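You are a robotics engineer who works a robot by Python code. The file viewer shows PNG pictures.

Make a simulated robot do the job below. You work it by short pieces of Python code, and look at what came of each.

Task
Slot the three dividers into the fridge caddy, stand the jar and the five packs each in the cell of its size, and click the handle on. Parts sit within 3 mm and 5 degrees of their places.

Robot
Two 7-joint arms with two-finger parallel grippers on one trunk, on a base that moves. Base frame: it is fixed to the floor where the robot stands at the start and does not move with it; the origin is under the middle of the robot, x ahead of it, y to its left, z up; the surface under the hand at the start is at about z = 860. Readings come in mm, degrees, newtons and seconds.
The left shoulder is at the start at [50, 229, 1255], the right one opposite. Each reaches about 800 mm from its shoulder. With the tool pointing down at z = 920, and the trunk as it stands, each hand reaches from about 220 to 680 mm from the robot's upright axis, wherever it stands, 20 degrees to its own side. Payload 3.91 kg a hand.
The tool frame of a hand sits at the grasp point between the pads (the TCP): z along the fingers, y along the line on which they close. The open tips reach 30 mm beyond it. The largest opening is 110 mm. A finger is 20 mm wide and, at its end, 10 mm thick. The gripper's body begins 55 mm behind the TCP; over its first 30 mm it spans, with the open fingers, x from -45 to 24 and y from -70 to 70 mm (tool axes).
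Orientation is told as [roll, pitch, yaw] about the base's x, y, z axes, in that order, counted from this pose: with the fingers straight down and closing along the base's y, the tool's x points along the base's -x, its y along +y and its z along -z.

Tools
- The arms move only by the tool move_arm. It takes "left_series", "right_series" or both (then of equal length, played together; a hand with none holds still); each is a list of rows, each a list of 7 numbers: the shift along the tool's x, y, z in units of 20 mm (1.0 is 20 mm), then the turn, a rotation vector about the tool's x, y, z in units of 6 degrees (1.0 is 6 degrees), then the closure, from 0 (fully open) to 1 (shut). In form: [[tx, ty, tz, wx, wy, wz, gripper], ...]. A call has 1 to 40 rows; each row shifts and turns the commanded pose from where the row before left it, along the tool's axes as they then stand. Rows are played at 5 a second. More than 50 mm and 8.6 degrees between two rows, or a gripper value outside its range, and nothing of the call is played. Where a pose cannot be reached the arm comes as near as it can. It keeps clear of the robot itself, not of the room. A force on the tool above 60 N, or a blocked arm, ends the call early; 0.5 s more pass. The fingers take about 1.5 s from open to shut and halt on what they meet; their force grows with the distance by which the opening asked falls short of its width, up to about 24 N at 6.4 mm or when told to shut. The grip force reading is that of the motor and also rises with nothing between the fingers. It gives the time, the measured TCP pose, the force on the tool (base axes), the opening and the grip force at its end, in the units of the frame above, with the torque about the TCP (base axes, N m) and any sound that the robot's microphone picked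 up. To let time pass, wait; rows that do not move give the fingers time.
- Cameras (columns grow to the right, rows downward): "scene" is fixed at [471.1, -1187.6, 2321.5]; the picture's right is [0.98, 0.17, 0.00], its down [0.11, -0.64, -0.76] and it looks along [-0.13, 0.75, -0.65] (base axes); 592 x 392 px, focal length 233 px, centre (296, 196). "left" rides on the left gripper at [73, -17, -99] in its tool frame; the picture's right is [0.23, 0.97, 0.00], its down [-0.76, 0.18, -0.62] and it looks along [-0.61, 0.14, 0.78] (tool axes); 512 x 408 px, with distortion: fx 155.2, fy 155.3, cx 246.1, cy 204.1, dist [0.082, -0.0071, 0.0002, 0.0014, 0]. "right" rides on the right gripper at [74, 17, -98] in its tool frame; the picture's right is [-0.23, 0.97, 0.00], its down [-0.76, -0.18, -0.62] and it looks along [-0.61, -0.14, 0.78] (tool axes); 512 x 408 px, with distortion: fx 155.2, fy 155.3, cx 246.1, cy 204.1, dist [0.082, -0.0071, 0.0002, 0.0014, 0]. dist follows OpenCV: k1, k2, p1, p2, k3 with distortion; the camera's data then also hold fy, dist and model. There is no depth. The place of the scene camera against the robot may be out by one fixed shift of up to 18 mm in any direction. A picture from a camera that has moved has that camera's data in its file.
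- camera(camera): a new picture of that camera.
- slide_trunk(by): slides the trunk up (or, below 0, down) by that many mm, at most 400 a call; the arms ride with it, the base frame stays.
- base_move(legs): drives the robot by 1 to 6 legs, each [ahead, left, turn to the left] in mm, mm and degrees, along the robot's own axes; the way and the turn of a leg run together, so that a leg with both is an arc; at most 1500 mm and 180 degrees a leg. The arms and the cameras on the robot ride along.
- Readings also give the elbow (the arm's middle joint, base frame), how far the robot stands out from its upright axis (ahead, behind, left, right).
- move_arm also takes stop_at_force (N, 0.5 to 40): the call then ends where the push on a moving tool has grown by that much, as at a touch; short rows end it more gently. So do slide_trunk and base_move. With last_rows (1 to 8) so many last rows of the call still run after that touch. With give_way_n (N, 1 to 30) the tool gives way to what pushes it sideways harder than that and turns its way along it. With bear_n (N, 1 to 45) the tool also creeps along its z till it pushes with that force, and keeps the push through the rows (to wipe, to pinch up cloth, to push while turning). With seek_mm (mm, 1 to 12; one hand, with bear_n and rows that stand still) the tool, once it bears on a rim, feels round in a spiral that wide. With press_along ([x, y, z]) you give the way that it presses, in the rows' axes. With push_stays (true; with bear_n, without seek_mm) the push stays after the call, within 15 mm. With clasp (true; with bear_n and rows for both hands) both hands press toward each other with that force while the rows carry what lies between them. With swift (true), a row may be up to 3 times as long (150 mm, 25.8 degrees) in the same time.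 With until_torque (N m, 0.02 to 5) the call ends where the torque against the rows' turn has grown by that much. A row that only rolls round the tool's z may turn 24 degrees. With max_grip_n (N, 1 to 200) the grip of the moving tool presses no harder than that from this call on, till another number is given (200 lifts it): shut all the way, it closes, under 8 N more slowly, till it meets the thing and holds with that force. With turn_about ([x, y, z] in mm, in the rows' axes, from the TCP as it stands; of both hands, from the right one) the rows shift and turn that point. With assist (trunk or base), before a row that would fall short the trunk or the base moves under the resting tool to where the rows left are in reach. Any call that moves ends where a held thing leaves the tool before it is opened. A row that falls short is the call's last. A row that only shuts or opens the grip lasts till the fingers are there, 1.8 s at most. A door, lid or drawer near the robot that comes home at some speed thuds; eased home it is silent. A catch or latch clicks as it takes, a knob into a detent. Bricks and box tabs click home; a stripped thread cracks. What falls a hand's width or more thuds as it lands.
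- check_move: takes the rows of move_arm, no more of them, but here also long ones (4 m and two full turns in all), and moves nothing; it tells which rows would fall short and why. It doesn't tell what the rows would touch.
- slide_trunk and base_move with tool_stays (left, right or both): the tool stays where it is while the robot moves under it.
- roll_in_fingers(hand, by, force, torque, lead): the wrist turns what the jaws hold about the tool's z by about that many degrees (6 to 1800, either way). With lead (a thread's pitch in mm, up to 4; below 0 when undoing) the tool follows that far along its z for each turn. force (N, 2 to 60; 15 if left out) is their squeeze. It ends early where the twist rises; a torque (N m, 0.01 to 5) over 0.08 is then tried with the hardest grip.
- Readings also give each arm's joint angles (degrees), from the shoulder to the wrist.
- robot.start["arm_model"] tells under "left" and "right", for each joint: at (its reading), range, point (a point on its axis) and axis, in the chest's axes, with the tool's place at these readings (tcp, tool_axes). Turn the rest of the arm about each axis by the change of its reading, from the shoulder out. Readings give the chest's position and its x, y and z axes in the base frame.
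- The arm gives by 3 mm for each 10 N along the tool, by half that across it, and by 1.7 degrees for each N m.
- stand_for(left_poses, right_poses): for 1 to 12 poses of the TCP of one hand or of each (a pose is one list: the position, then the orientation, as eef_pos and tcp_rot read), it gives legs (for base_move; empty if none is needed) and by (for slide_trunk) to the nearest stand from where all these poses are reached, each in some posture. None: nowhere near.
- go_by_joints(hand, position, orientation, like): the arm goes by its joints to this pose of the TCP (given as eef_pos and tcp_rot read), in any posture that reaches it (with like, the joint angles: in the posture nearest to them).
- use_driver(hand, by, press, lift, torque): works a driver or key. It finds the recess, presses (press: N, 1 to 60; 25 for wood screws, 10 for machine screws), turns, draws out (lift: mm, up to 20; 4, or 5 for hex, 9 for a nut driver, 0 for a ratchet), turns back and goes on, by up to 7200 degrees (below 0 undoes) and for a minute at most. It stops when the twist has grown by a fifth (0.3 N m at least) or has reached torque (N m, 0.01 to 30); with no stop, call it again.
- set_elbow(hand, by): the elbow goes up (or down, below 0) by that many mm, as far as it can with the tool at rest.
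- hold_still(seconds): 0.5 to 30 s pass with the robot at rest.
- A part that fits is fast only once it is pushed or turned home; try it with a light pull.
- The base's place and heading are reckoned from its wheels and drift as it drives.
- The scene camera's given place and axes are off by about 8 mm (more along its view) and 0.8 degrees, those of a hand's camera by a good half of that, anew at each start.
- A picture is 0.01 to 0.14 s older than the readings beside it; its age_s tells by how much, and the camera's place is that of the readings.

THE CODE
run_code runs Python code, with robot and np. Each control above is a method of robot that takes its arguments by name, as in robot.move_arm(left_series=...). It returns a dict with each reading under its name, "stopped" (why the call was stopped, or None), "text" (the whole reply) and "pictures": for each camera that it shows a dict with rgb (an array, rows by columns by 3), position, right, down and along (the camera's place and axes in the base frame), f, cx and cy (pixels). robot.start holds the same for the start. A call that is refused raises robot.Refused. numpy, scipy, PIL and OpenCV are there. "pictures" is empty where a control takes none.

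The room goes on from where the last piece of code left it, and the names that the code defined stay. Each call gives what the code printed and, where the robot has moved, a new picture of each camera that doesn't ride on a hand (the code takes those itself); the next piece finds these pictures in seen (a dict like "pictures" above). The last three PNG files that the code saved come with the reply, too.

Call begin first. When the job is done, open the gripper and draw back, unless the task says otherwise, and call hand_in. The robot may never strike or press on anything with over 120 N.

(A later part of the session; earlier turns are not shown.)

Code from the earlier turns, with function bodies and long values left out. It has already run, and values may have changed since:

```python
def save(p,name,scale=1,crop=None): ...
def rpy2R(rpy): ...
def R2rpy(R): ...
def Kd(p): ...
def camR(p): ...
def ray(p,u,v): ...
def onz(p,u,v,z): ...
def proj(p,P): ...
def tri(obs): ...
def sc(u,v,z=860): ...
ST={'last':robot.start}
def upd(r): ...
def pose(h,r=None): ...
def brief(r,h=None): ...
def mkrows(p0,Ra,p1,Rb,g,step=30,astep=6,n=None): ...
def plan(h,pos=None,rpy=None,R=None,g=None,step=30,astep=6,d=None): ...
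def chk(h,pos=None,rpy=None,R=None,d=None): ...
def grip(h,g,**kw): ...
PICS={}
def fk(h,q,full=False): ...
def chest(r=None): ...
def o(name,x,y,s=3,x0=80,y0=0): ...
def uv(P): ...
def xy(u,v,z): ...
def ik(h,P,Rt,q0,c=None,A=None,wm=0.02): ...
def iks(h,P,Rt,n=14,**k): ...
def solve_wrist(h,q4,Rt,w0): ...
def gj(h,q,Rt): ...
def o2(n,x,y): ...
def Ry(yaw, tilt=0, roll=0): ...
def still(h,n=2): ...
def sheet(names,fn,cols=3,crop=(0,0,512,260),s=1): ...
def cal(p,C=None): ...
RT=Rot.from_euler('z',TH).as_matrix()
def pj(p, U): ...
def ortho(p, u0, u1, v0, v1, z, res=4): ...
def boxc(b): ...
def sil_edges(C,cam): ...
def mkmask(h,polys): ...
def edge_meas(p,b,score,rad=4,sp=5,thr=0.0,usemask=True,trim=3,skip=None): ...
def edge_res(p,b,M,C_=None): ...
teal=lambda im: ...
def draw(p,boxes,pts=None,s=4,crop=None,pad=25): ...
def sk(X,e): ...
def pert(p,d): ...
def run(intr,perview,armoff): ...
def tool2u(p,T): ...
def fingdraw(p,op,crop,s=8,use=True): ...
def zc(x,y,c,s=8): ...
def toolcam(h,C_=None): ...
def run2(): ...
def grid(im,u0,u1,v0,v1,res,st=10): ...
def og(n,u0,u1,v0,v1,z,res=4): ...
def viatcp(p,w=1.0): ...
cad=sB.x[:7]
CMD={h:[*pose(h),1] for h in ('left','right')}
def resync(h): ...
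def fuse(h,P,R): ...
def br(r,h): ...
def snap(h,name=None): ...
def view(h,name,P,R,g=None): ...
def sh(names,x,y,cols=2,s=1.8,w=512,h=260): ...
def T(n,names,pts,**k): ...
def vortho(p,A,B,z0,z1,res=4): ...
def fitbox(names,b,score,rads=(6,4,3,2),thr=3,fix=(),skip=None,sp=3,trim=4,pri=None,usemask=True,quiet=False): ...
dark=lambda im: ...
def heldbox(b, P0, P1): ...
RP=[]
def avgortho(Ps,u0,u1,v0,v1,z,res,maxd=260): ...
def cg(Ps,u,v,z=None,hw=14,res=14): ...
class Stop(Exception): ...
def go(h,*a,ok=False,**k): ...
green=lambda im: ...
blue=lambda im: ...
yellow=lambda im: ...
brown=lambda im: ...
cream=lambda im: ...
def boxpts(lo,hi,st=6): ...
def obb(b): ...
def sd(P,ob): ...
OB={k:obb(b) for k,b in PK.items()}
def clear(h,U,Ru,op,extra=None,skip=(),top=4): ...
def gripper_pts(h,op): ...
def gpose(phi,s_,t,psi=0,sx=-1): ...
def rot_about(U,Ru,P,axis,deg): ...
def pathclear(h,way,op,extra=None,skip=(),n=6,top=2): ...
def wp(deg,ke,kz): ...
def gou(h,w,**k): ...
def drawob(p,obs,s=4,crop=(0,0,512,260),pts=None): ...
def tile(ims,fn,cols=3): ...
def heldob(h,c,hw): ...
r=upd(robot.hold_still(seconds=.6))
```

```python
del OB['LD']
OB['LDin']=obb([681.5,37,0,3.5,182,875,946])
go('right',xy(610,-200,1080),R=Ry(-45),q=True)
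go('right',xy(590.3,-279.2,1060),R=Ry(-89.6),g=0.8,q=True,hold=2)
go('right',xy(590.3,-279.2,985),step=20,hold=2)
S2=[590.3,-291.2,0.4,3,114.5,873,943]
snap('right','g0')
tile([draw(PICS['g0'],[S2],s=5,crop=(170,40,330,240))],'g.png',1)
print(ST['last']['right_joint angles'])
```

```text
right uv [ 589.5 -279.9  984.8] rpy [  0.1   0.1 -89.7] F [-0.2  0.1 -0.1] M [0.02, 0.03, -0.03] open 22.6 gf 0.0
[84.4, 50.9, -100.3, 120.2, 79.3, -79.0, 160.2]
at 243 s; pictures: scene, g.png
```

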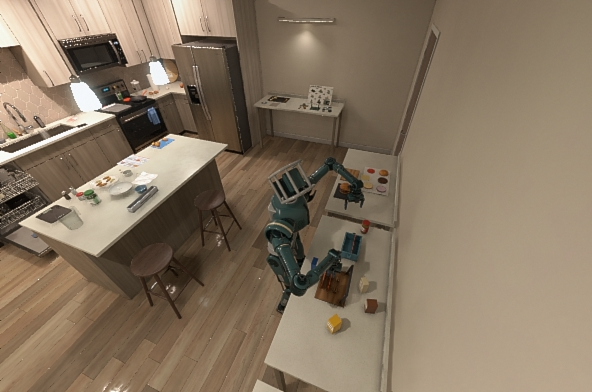

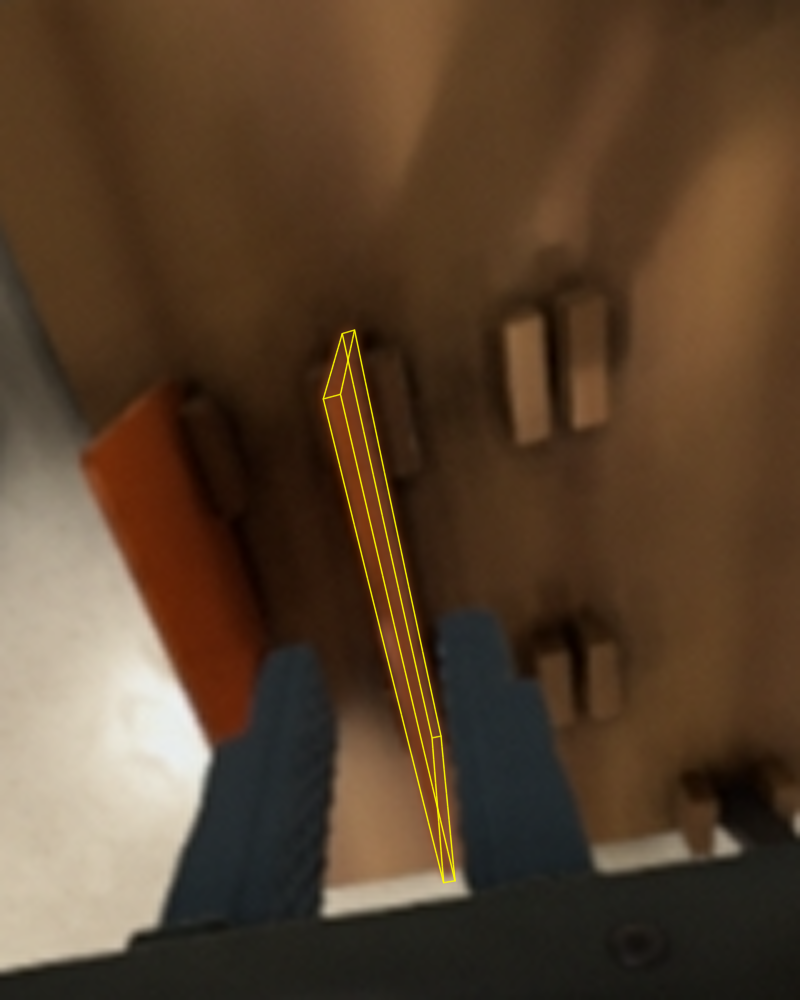

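```python
go('right',xy(590.0,-279.2,945),step=6,hold=1,stop_at_force=4)
go('right',g=1.0,hold=3,free=False);GP=CMD['right'][:2]
go('right',d=[0,0,22],step=4,stop_at_force=6,hold=1)
go('right',d=[0,0,80],step=10,hold=1,q=True)
go('right',xy(630,-150,1047),R=Ry(-70),step=10,astep=3,q=True)
go('right',xy(658,-0.8,1047),R=Ry(0),step=10,astep=3,hold=2)
print(ST['last']['right_joint angles'])
chk('right',xy(658,-0.8,947))
snap('right','g1')
b=heldbox(S2,GP,CMD['right'][:2]);print(np.round(b,1))
tile([draw(PICS['g1'],[b,cad],s=5,crop=(150,40,370,240))],'g.png',1)
```

```text
right uv [ 590.5 -280.3  943.1] rpy [  0.1   0.1 -89.7] F [-0.3 -0.6  0.3] M [-0.0, 0.01, 0.01] open 22.6 gf 0.1
right uv [ 590.4 -280.   943.1] rpy [  0.1   0.1 -89.7] F [ 0.1 -0.3  1.3] M [-0.04, -0.03, 0.03] open 2.2 gf 23.7
right uv [ 589.5 -280.1  965.5] rpy [  0.2   0.2 -89.7] F [ 0.4 -0.4 -0.7] M [0.0, 0.0, -0.01] open 2.2 gf 23.8
right uv [ 657.4    0.5 1044.9] rpy [-0.4  0.1  0.2] F [ 0.3 -0.2 -0.3] M [-0.04, -0.01, 0.04] open 2.2 gf 23.4
[89.4, -3.0, -93.0, 74.3, 90.1, -87.4, 77.1]
every row is in reach
[ 669.8   -0.5   90.1    3.   114.5  975.  1045. ]
at 258 s; pictures: scene, g.png
```

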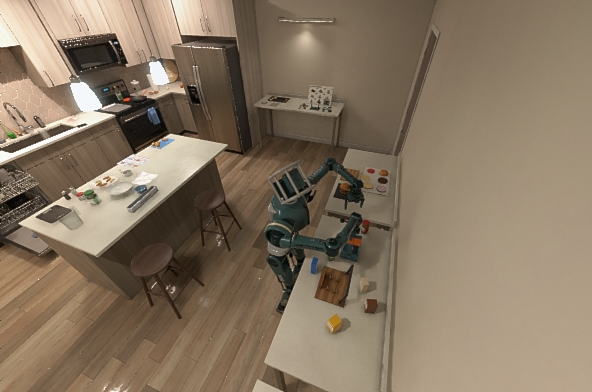

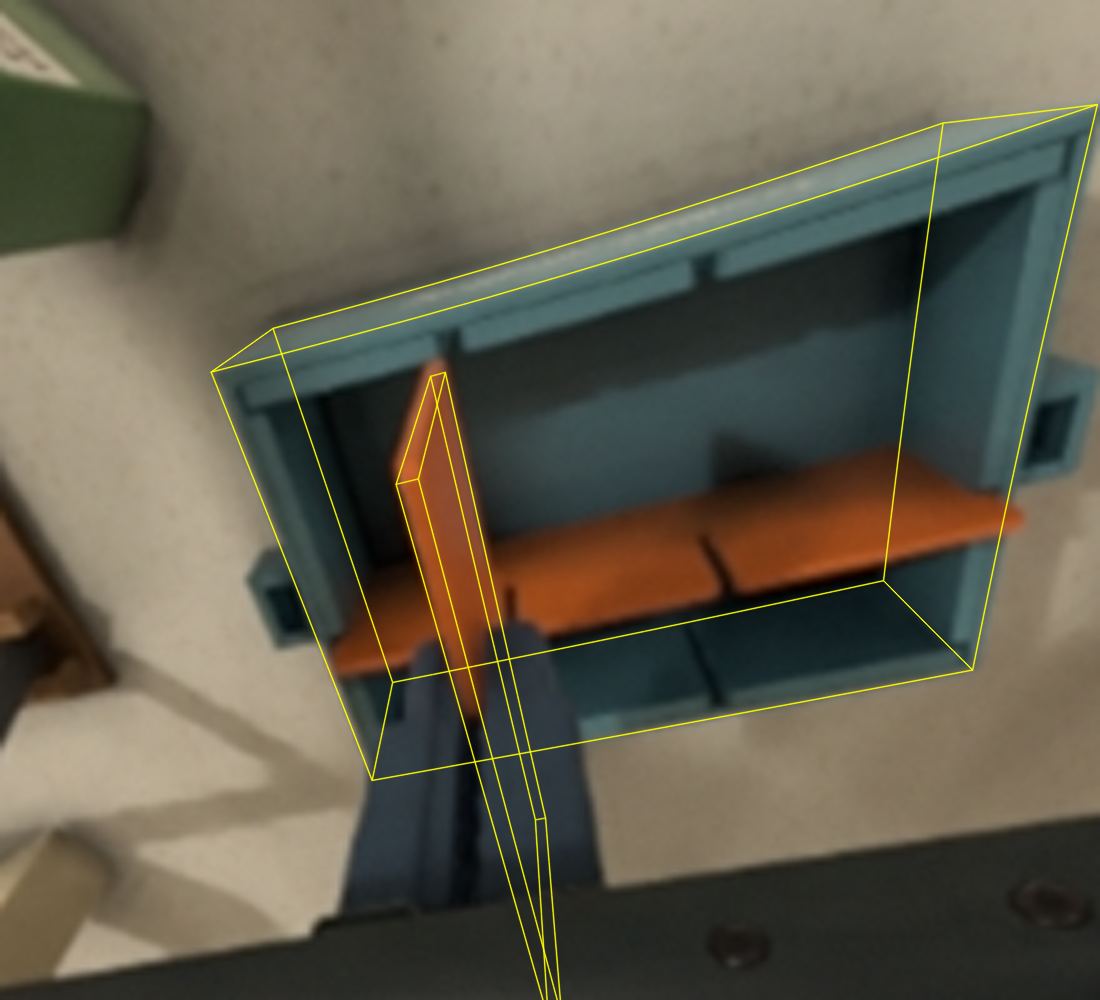

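```python
go('right',d=[0,0,-25],step=6,hold=2)
go('left',xy(699,130,1090),R=Ry(-90,-25),q=True)
view('left','i1',xy(699,95,1005),Ry(-90,-25))
snap('right','i0')
tile([vortho('i1',(590,0.7),(750,0.7),915,1030,7),drawob(PICS['i1'],[],5,(170,90,330,240))],'v.png',2)
```

```text
right uv [ 657.2    0.3 1022.3] rpy [-0.4  0.2  0.1] F [ 0.3  0.2 -0.1] M [0.01, -0.02, 0.0] open 2.2 gf 23.7
i1 [ 698.2   96.8 1004.6] [  0.1 -25.2 -99.9] [98.3, 49.3, -115.1, 94.6, 116.2, -55.0, -56.8]
at 263 s; pictures: scene, v.png
```

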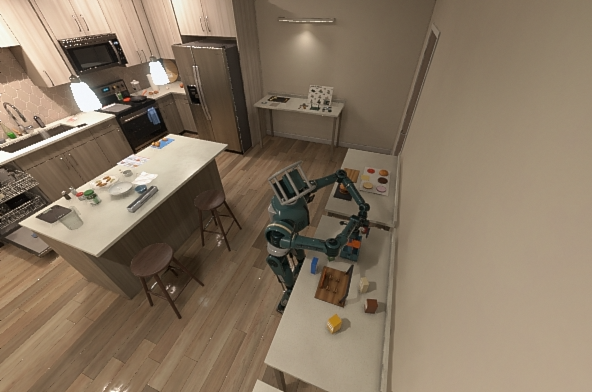

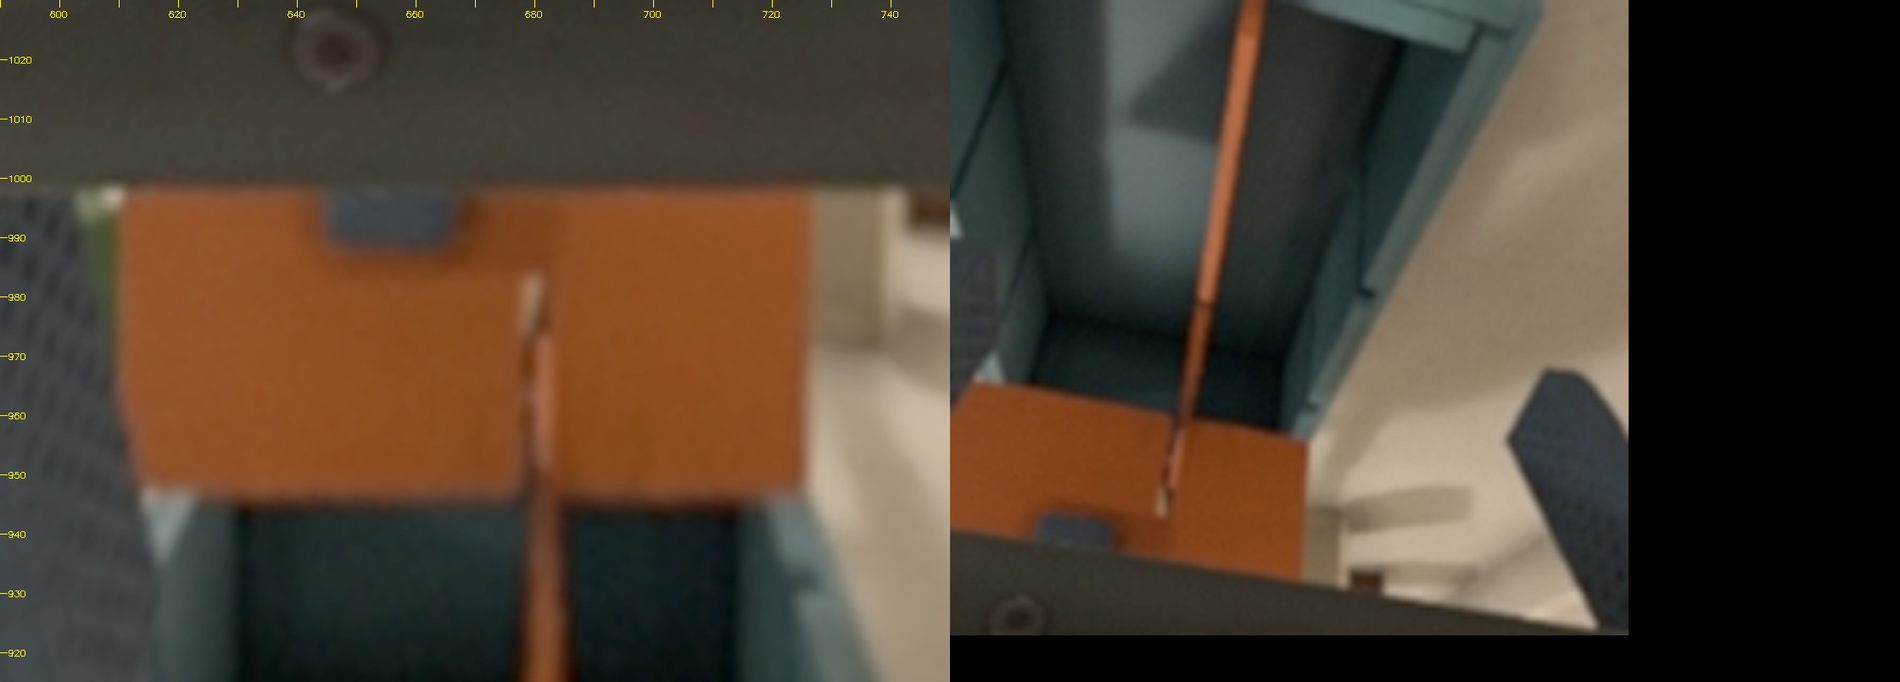

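```python
go('right',d=[2.1,0,0],hold=2)
snap('right','i0');snap('left','i1')
tile([og('i0',595,655,-30,30,930.4,10),og('i0',595,655,-30,30,947,10),vortho('i1',(650,0.7),(735,0.7),925,990,8)],'o.png',3)
```

```text
right uv [ 659.9    0.4 1021.1] rpy [-0.4  0.1  0.1] F [0.6 0.3 1. ] M [-0.01, 0.03, 0.01] open 2.2 gf 23.4
at 264 s; pictures: scene, o.png
```

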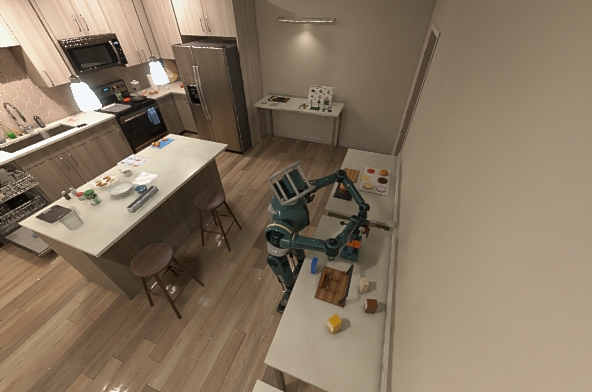

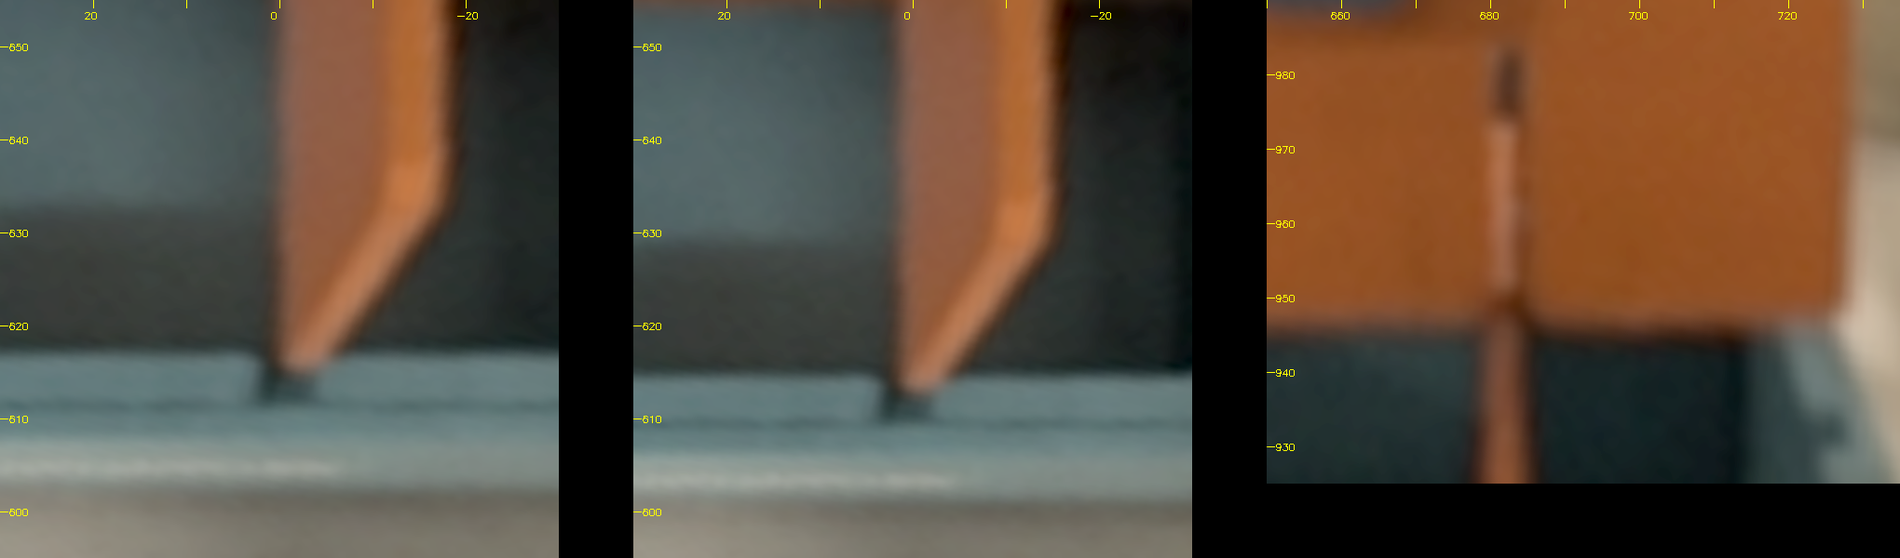

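```python
go('right',d=[0,-0.3,0],q=True)
r=go('right',d=[0,0,-26],step=1.3,hold=2,stop_at_force=3,ok=True,free=False)
snap('right','i0');snap('left','i1')
tile([drawob(PICS['i0'],[],6,(180,80,330,220)),drawob(PICS['i1'],[],6,(160,100,310,240))],'g.png',2)
```

```text
right uv [659.1   0.1 996.8] rpy [-0.3  0.   0.1] F [-1.   0.3 -1.2] M [0.05, 0.02, -0.05] open 2.2 gf 23.8
at 268 s; pictures: scene, g.png
```

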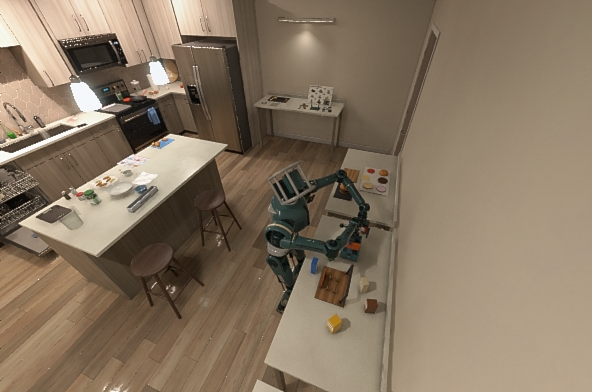

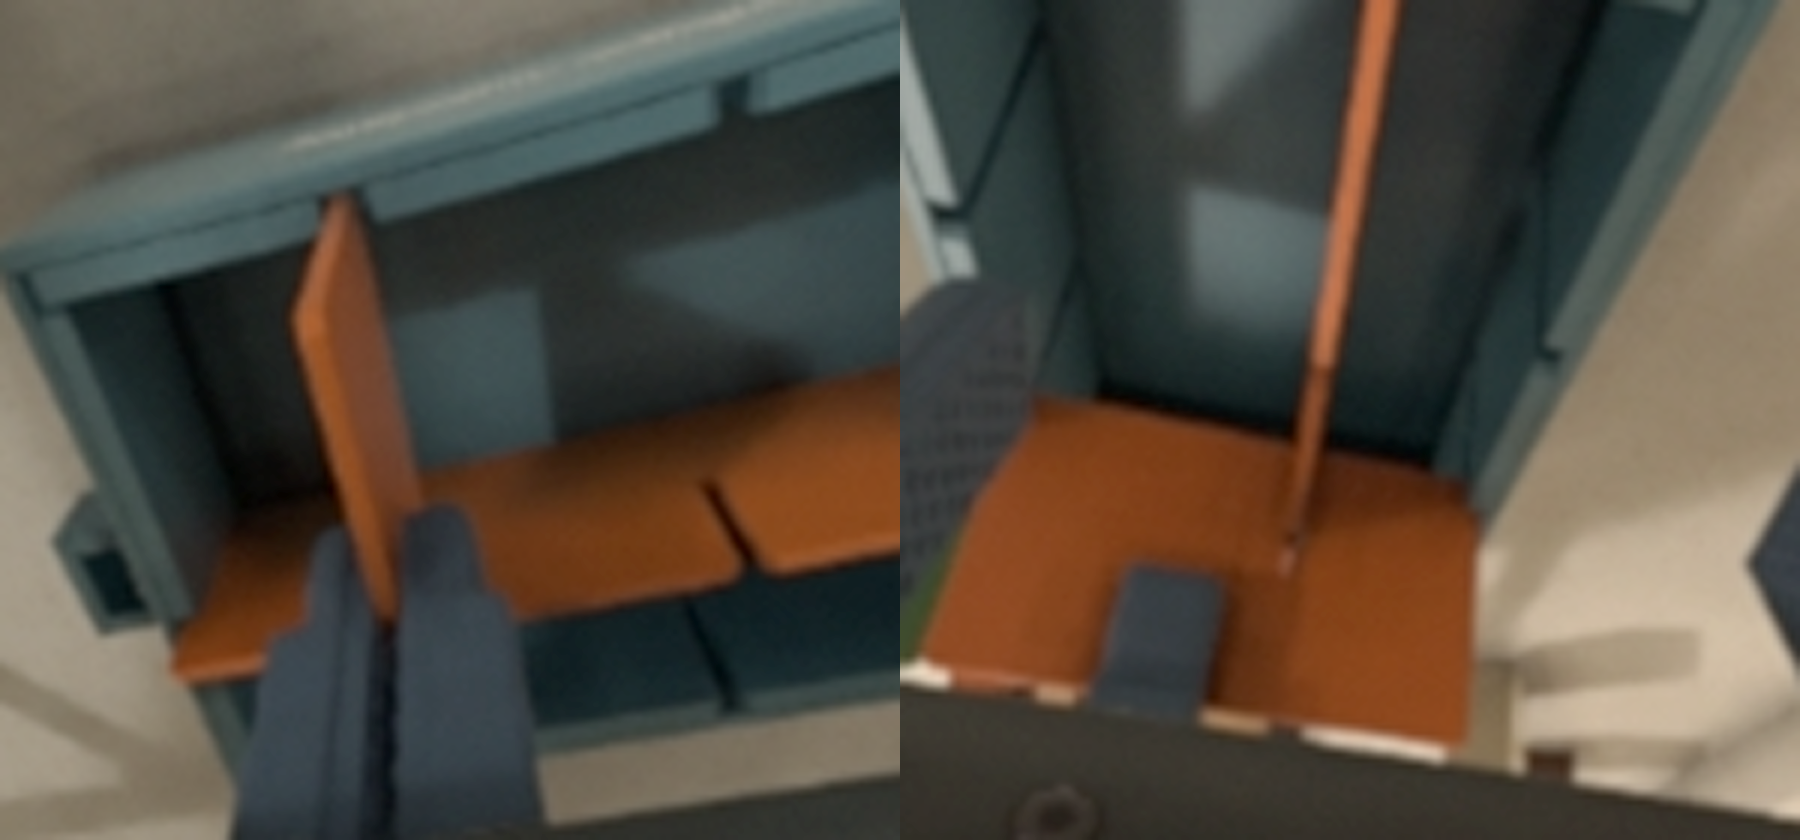

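```python
go('left',d=[0,45,25],q=True)
r=go('right',d=[0,0,-42],step=3,stop_at_force=3.5,ok=True,free=False)
if not r['stopped']: r=go('right',d=[0,0,-12],step=1,hold=1,stop_at_force=4,ok=True,free=False)
snap('right','i0');snap('left','i1')
tile([drawob(PICS['i0'],[],5,(170,70,350,230)),vortho('i1',(590,0.7),(750,0.7),865,980,6)],'g.png',2)
```

```text
right uv [659.7  -0.5 952.7] rpy [-0.3  0.   0.1] F [ 0.2  0.4 -0.2] M [0.03, -0.01, -0.03] open 2.2 gf 24.0
right uv [659.    1.2 950.3] rpy [-0.3  0.   0.1] F [0.3 0.1 1.1] M [0.06, 0.0, -0.01] open 2.2 gf 23.7
  > stopped in row 6 (right hand): the force on the tool changed by as much as was asked; the commanded pose now lies on the row's line, as far along as the tool got
at 274 s; pictures: scene, g.png
```

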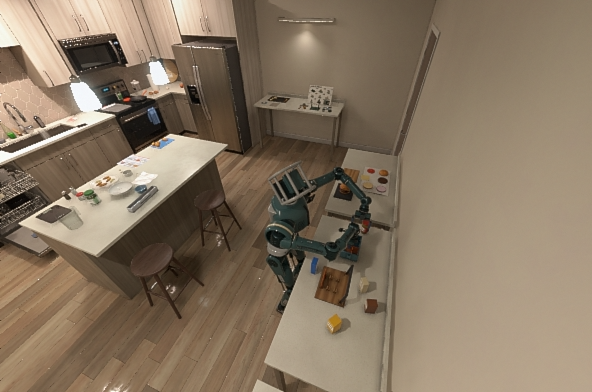

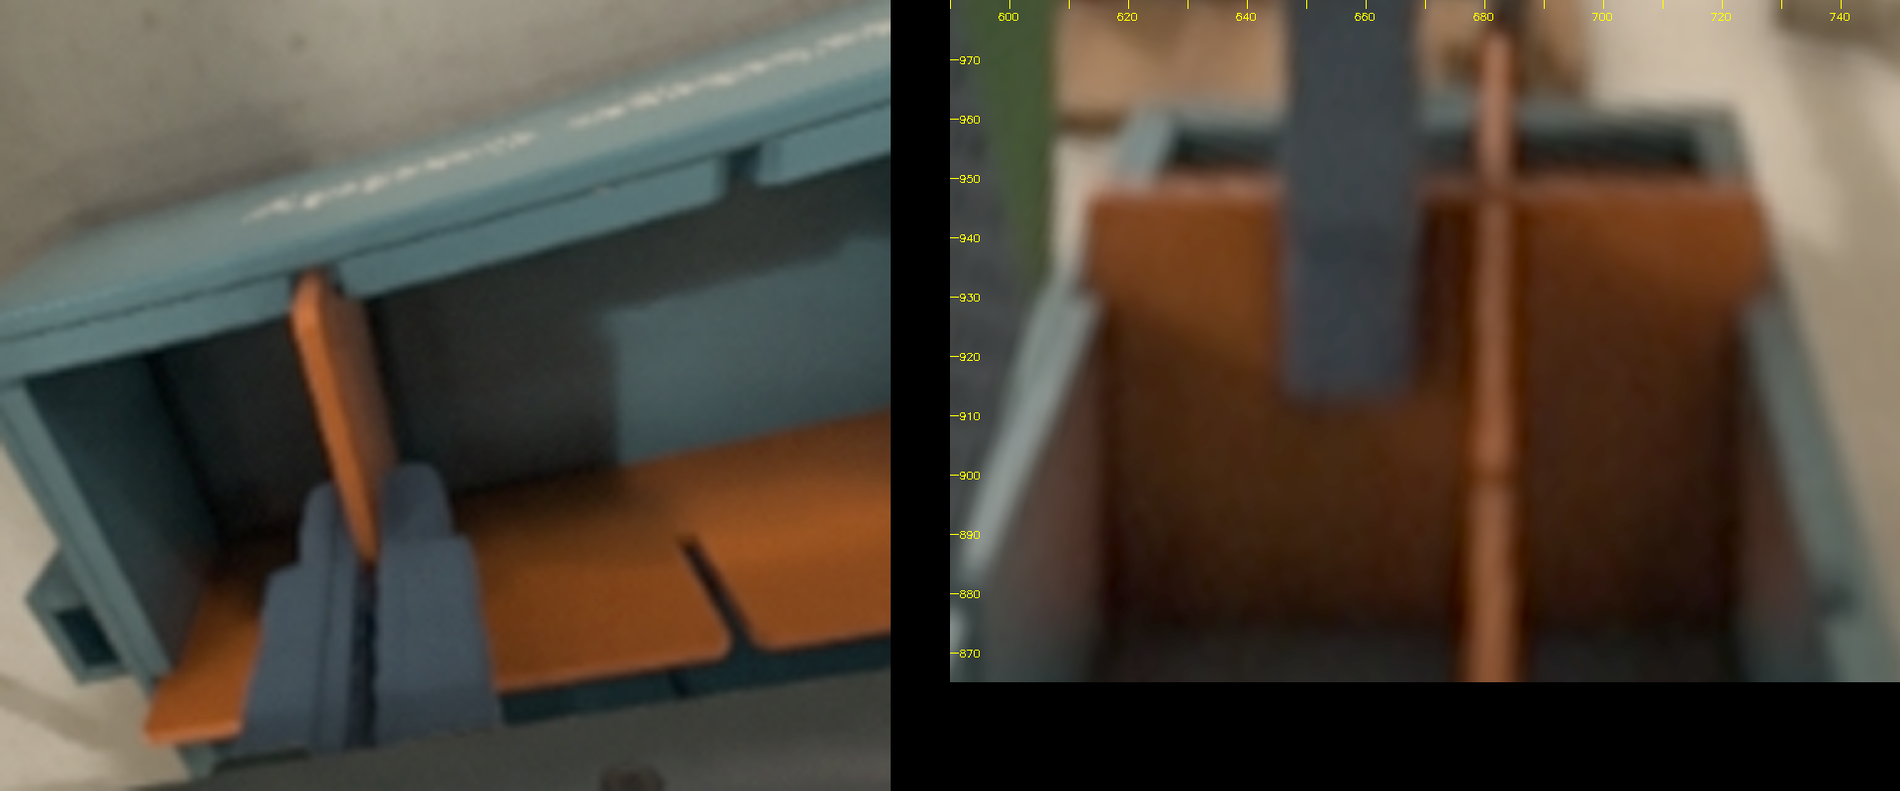

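```python
go('right',g=0.85,hold=3,free=False,q=True)
go('right',d=[0,0,45],step=8,stop_at_force=4,q=True)
go('right',d=[0,0,70],step=20,q=True)
go('left',d=[0,50,40],q=True)
go('right',xy(590,-200,1070),R=Ry(-45),q=True)
chk('right',xy(545.1,-279.2,945),R=Ry(-89.6))
go('right',xy(545.1,-279.2,1050),R=Ry(-89.6),g=0.8,q=True,hold=2)
go('right',xy(545.1,-279.2,985),step=20,hold=2)
S1=[545.1,-291.0,0.4,3,116,873,943]
snap('right','g0')
tile([draw(PICS['g0'],[S1],s=5,crop=(170,40,330,240))],'g.png',1)
print(ST['last']['right_joint angles'])
```

```text
every row is in reach
right uv [ 546.5 -280.4  984.5] rpy [  0.    0.1 -89.6] F [ 0.  -0.7  0.8] M [0.01, 0.02, 0.0] open 22.1 gf 0.0
[86.6, 54.1, -102.5, 129.5, 78.6, -79.5, 166.3]
at 285 s; pictures: scene, g.png
```

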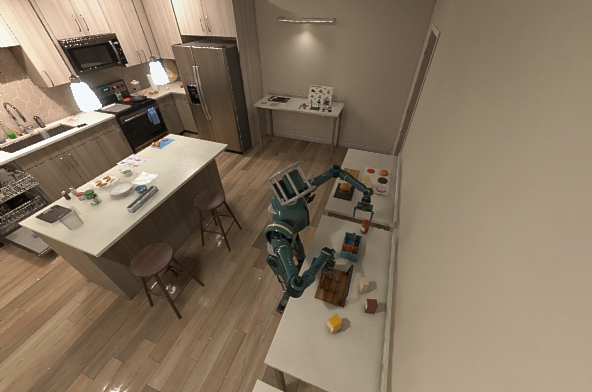

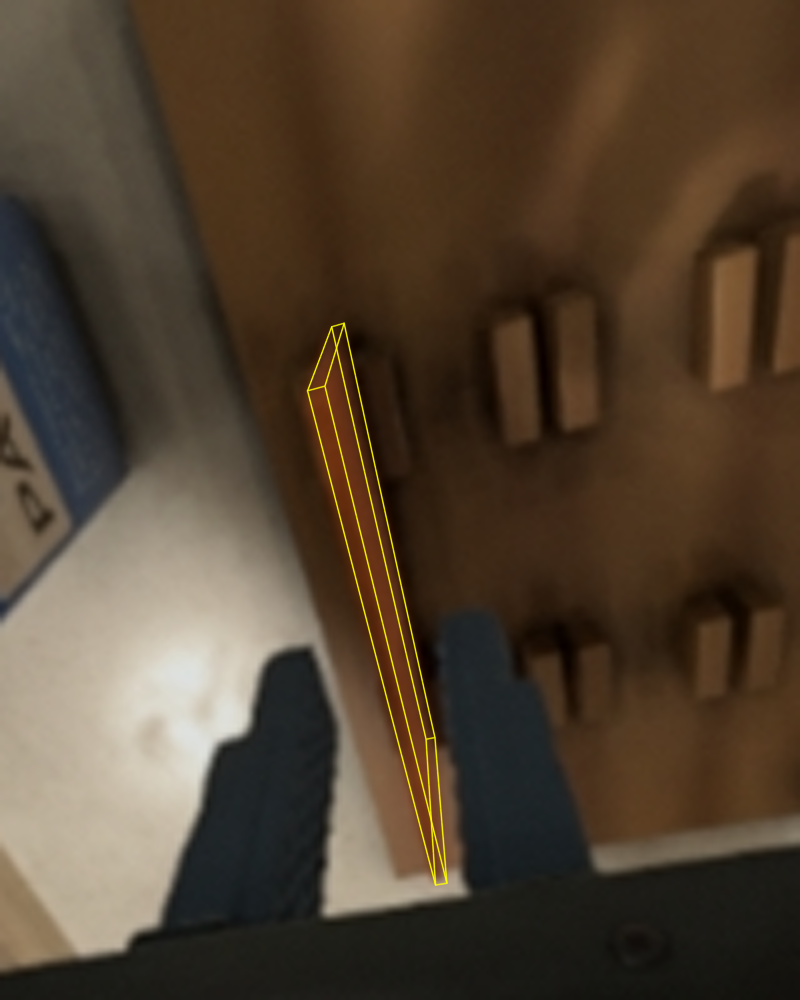

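```python
go('right',xy(544.5,-279.2,945),step=6,hold=1,stop_at_force=4,q=True)
go('right',g=1.0,hold=3,free=False);GP=CMD['right'][:2]
go('right',d=[0,0,22],step=4,stop_at_force=6,hold=1,q=True)
go('right',d=[0,0,85],step=10,hold=1,q=True)
go('right',xy(630,-150,1052),R=Ry(-70),step=10,astep=3,q=True)
go('right',xy(660,58.3,1050),R=Ry(0),step=10,astep=3,hold=1)
chk('right',xy(660,58.3,947))
go('right',xy(660,58.3,1024),step=6,hold=2)
print(ST['last']['right_joint angles'])
print(clear('left',np.array([699,160,1020.]),RT.T@Ry(-90,-25),110))
view('left','i1',xy(699,160,1020),Ry(-90,-25))
snap('right','i0')
tile([og('i0',595,655,28,88,930.4,10),og('i0',595,655,28,88,949,10),vortho('i1',(595,59.8),(745,59.8),925,1000,6)],'o.png',3)
```

```text
right uv [ 543.1 -280.3  945.5] rpy [  0.    0.1 -89.6] F [0.6 1.  0.2] M [-0.02, -0.02, -0.01] open 2.4 gf 24.0
right uv [ 659.1   59.2 1047.8] rpy [-0.2  0.   0.3] F [ 0.3 -0.5 -0.8] M [-0.02, 0.01, 0.03] open 2.4 gf 24.2
every row is in reach
right uv [ 660.4   58.3 1023.1] rpy [-0.2  0.   0.2] F [ 0.7  0.5 -0.1] M [-0.02, 0.01, 0.01] open 2.4 gf 23.6
[88.1, -15.1, -94.9, 58.7, 90.7, -85.4, 73.6]
[(62.0, 'f-', 'LDin'), (62.5, 'f-', 'caddy'), (65.9, 'f+', 'caddy'), (68.3, 'f-', 'sockL')]
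i1 [ 698.9  159.6 1020.6] [   0.1  -25.2 -100.1] [96.5, 57.1, -110.8, 92.0, 116.6, -62.0, -65.0]
at 304 s; pictures: scene, o.png
```

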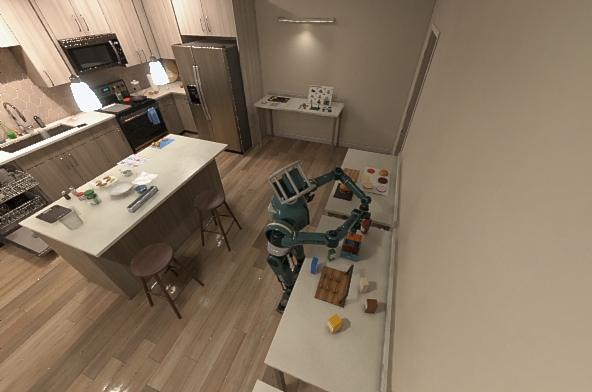

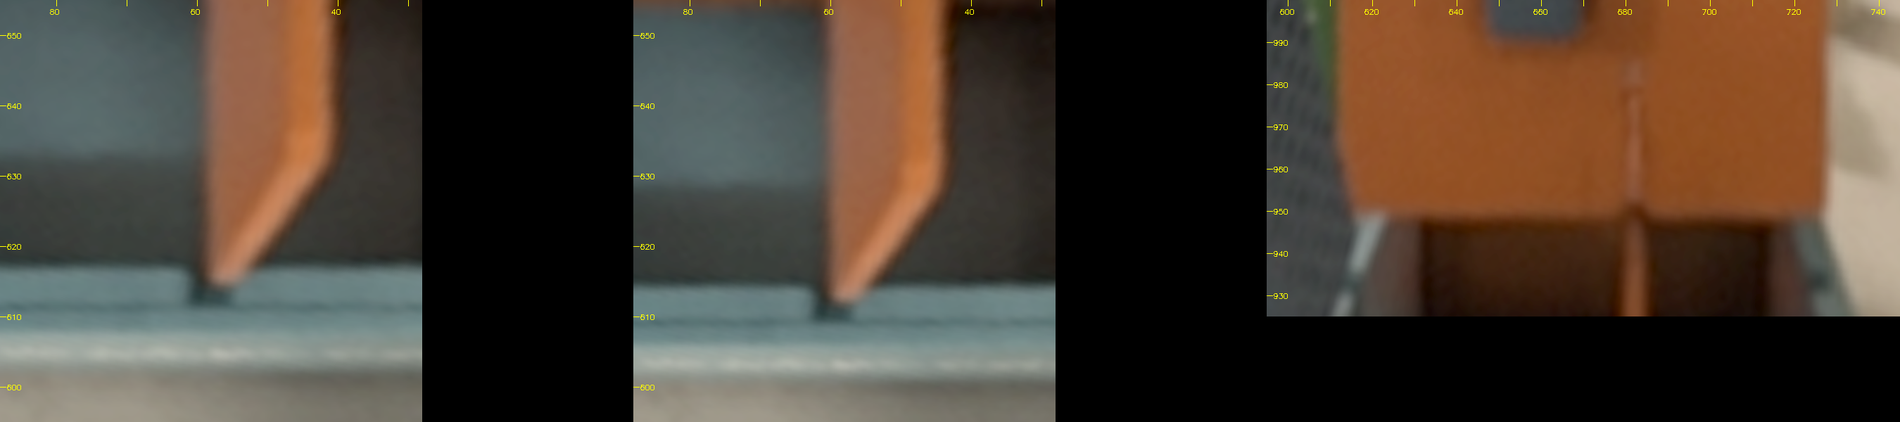

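```python
go('right',d=[0.4,0,0],q=True)
r=go('right',d=[0,0,-28],step=1.3,hold=1,stop_at_force=3,ok=True,free=False)
if not r['stopped']:
    go('left',d=[0,35,20],q=True)
    r=go('right',d=[0,0,-42],step=3,stop_at_force=3.5,ok=True,free=False)
    if not r['stopped']: r=go('right',d=[0,0,-12],step=1,hold=1,stop_at_force=4,ok=True,free=False)
snap('right','i0');snap('left','i1')
tile([drawob(PICS['i0'],[],5,(170,70,350,230)),vortho('i1',(590,59.8),(750,59.8),865,980,6)],'g.png',2)
```

```text
right uv [ 660.6   57.8 1006.8] rpy [-0.1  0.   0.2] F [-0.2  0.3  0. ] M [-0.01, 0.02, -0.03] open 2.4 gf 24.1
  > stopped in row 16 (right hand): the force on the tool changed by as much as was asked; the commanded pose now lies on the row's line, as far along as the tool got
at 308 s; pictures: scene, g.png
```

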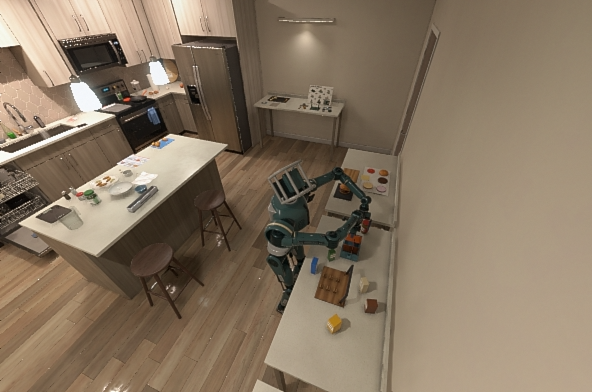

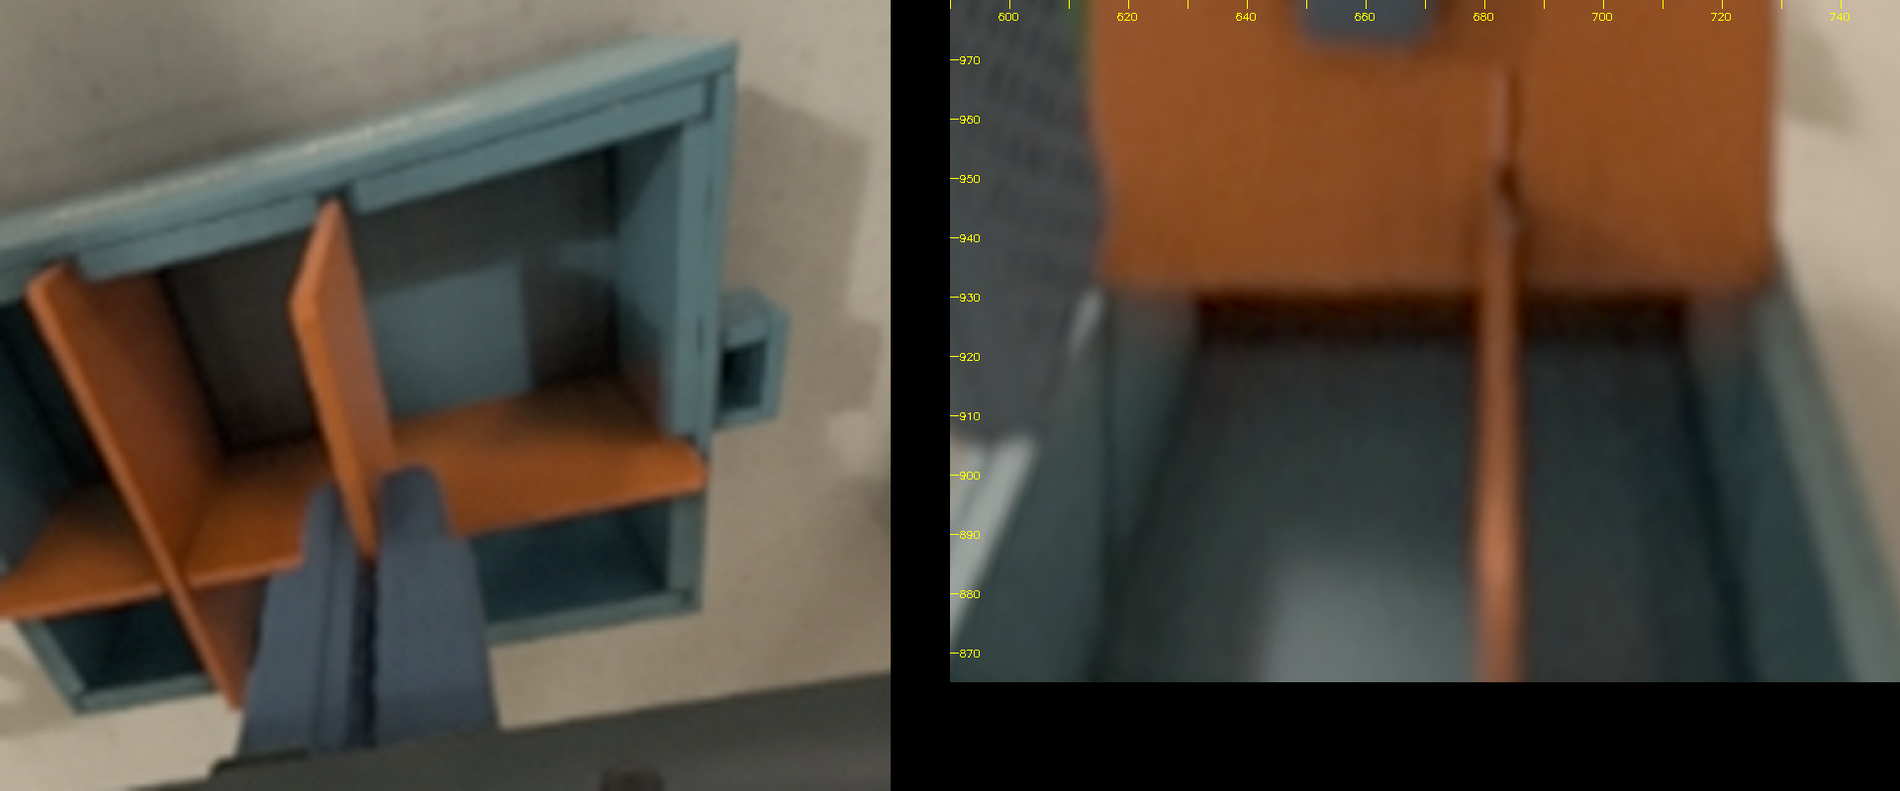

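```python
a=og('i0',595,655,28,88,931,10)
go('right',d=[0,0,1.5],q=True,free=False)
go('right',d=[-1.2,0,0],hold=2,free=False)
snap('right','i0');snap('left','i1')
tile([a,og('i0',595,655,28,88,931.5,10),vortho('i1',(660,59.8),(745,59.8),915,990,8)],'o.png',3)
```

```text
right uv [ 659.3   58.  1007.7] rpy [-0.1  0.   0.2] F [ 0.3  0.2 -0.4] M [-0.02, 0.01, 0.05] open 2.4 gf 24.3
at 309 s; pictures: scene, o.png
```

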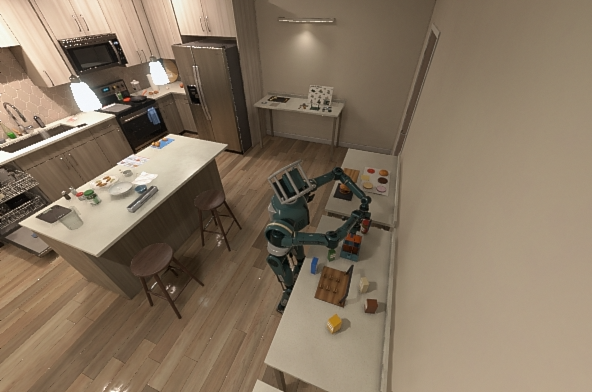

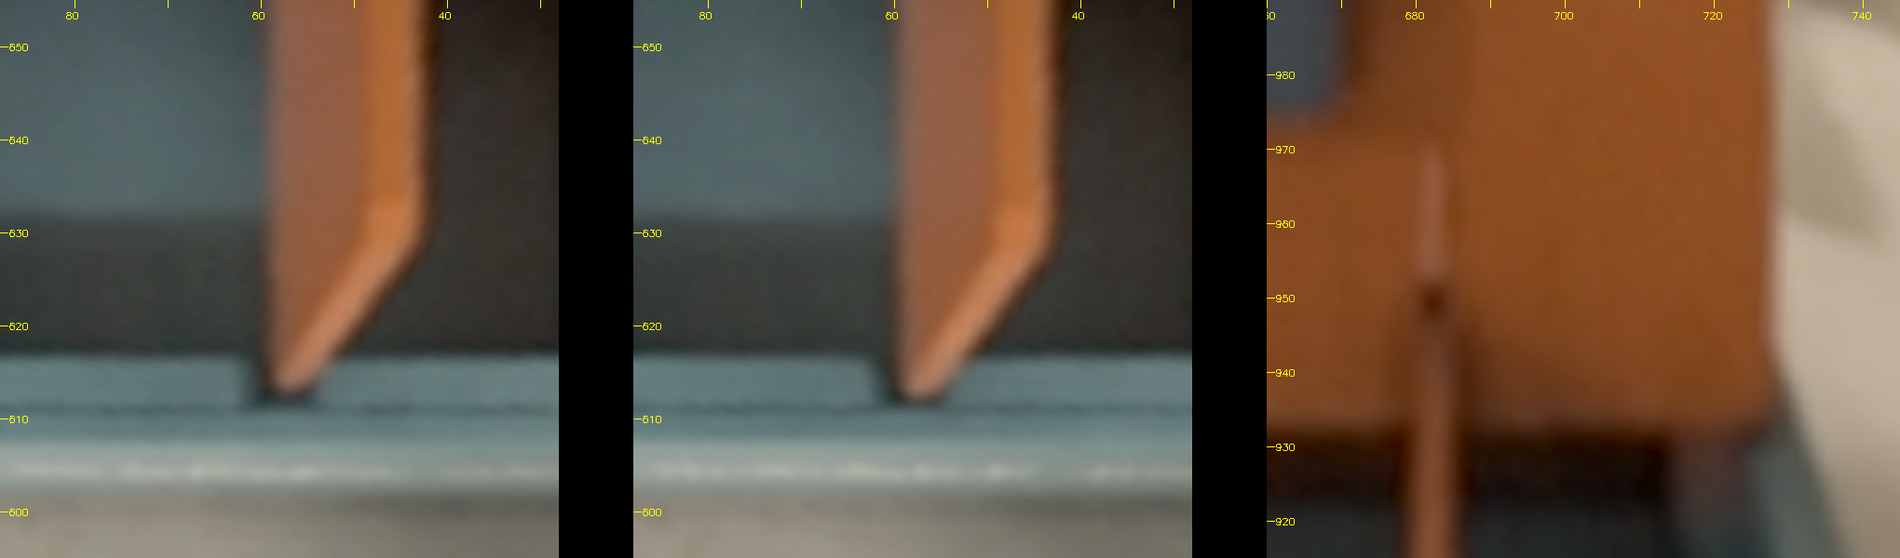

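```python
go('right',d=[0,0.5,0],q=True,free=False)
r=go('right',d=[0,0,-12],step=1,hold=1,stop_at_force=3,ok=True,free=False)
if not r['stopped']:
    go('left',d=[0,35,20],q=True)
    r=go('right',d=[0,0,-42],step=3,stop_at_force=3.5,ok=True,free=False)
    if not r['stopped']: r=go('right',d=[0,0,-12],step=1,hold=1,stop_at_force=4,ok=True,free=False)
snap('right','i0');snap('left','i1')
tile([drawob(PICS['i0'],[],5,(170,70,350,230)),vortho('i1',(590,59.8),(750,59.8),865,980,6)],'g.png',2)
```

```text
right uv [658.1  59.1 995.6] rpy [-0.2  0.   0.2] F [-0.3 -0.1 -0.4] M [0.03, 0.02, 0.0] open 2.4 gf 23.7
right uv [657.4  59.7 952.6] rpy [-0.2  0.   0.2] F [ 0.2 -0.5 -1. ] M [0.03, 0.02, -0.02] open 2.4 gf 24.5
right uv [658.8  59.7 951.9] rpy [-0.1  0.   0.2] F [-0.4 -0.2  0.1] M [-0.01, 0.06, 0.01] open 2.4 gf 24.0
  > stopped in row 6 (right hand): the force on the tool changed by as much as was asked; the commanded pose now lies on the row's line, as far along as the tool got
at 318 s; pictures: scene, g.png
```

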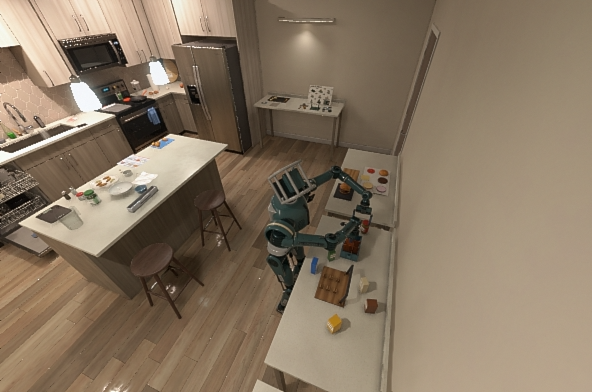

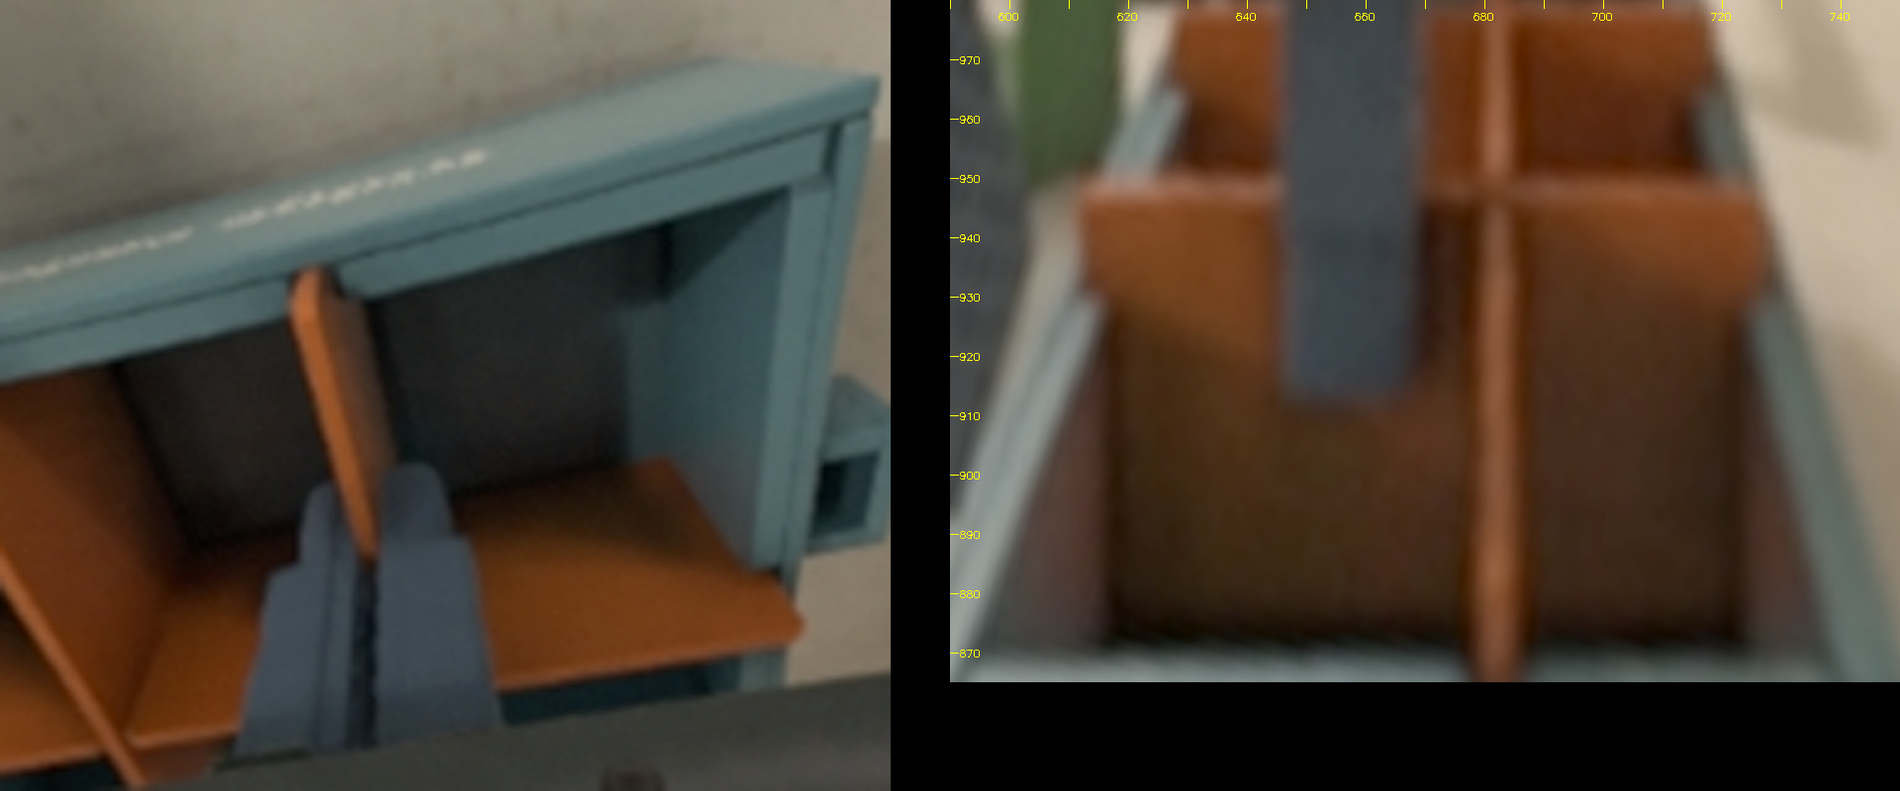

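```python
go('right',g=0.85,hold=3,free=False,q=True)
go('right',d=[0,0,45],step=8,stop_at_force=4,q=True)
go('right',d=[0,0,70],step=20,q=True)
go('left',d=[0,60,50],q=True)
go('right',xy(680,20,1065),g=0.0,q=True)
view('right','j1',xy(700,20,1060),Ry(0,0))
view('right','j2',xy(670,-10,1070),Ry(90,0))
go('right',xy(600,-150,1100),R=Ry(40),q=True)
view('left','j3',xy(660,250,1080),Ry(0,-10))
view('left','j4',xy(760,270,1090),Ry(0,0))
view('left','j5',xy(740,330,1080),Ry(-80,-10))
view('left','j6',xy(710,190,1080),Ry(70,-10))
view('left','j7',xy(700,50,1060),Ry(0,0))
tile([og(n,595,745,-90,165,946,3.5) for n in ('j1','j7')]+[og(n,680,830,150,405,970,3.5) for n in ('j3','j4','j5','j6')],'o.png',2)
```

```text
j1 [ 700.6   21.2 1060.9] [-0.1  0.1 -9.7] [90.1, -10.4, -91.5, 56.6, 90.9, -88.8, 66.7]
j2 [ 668.9   -8.7 1070.6] [ 0.  0. 80.] [89.6, -1.7, -89.5, 73.4, 89.5, -90.3, -15.1]
j3 [ 659.1  249.  1080.8] [ -0.1 -10.3  -9.8] [113.2, 70.1, -115.4, 110.7, 89.5, -75.9, 39.9]
j4 [ 758.4  268.9 1088.3] [-0.1  0.  -9.9] [107.2, 49.3, -114.0, 73.1, 103.9, -83.1, 20.8]
j5 [ 739.9  330.9 1077.9] [  0.4 -10.3 -90.1] [100.3, 59.7, -105.2, 70.0, 106.8, -82.3, -71.7]
j6 [ 710.9  189.6 1079.3] [  0.2 -10.   59.9] [108.3, 48.0, -113.7, 96.3, 92.1, -83.4, 116.1]
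j7 [ 700.1   50.9 1060.1] [  0.    0.  -10.3] [101.7, 33.7, -107.2, 94.2, 99.2, -78.9, 57.9]
at 346 s; pictures: scene, o.png
```

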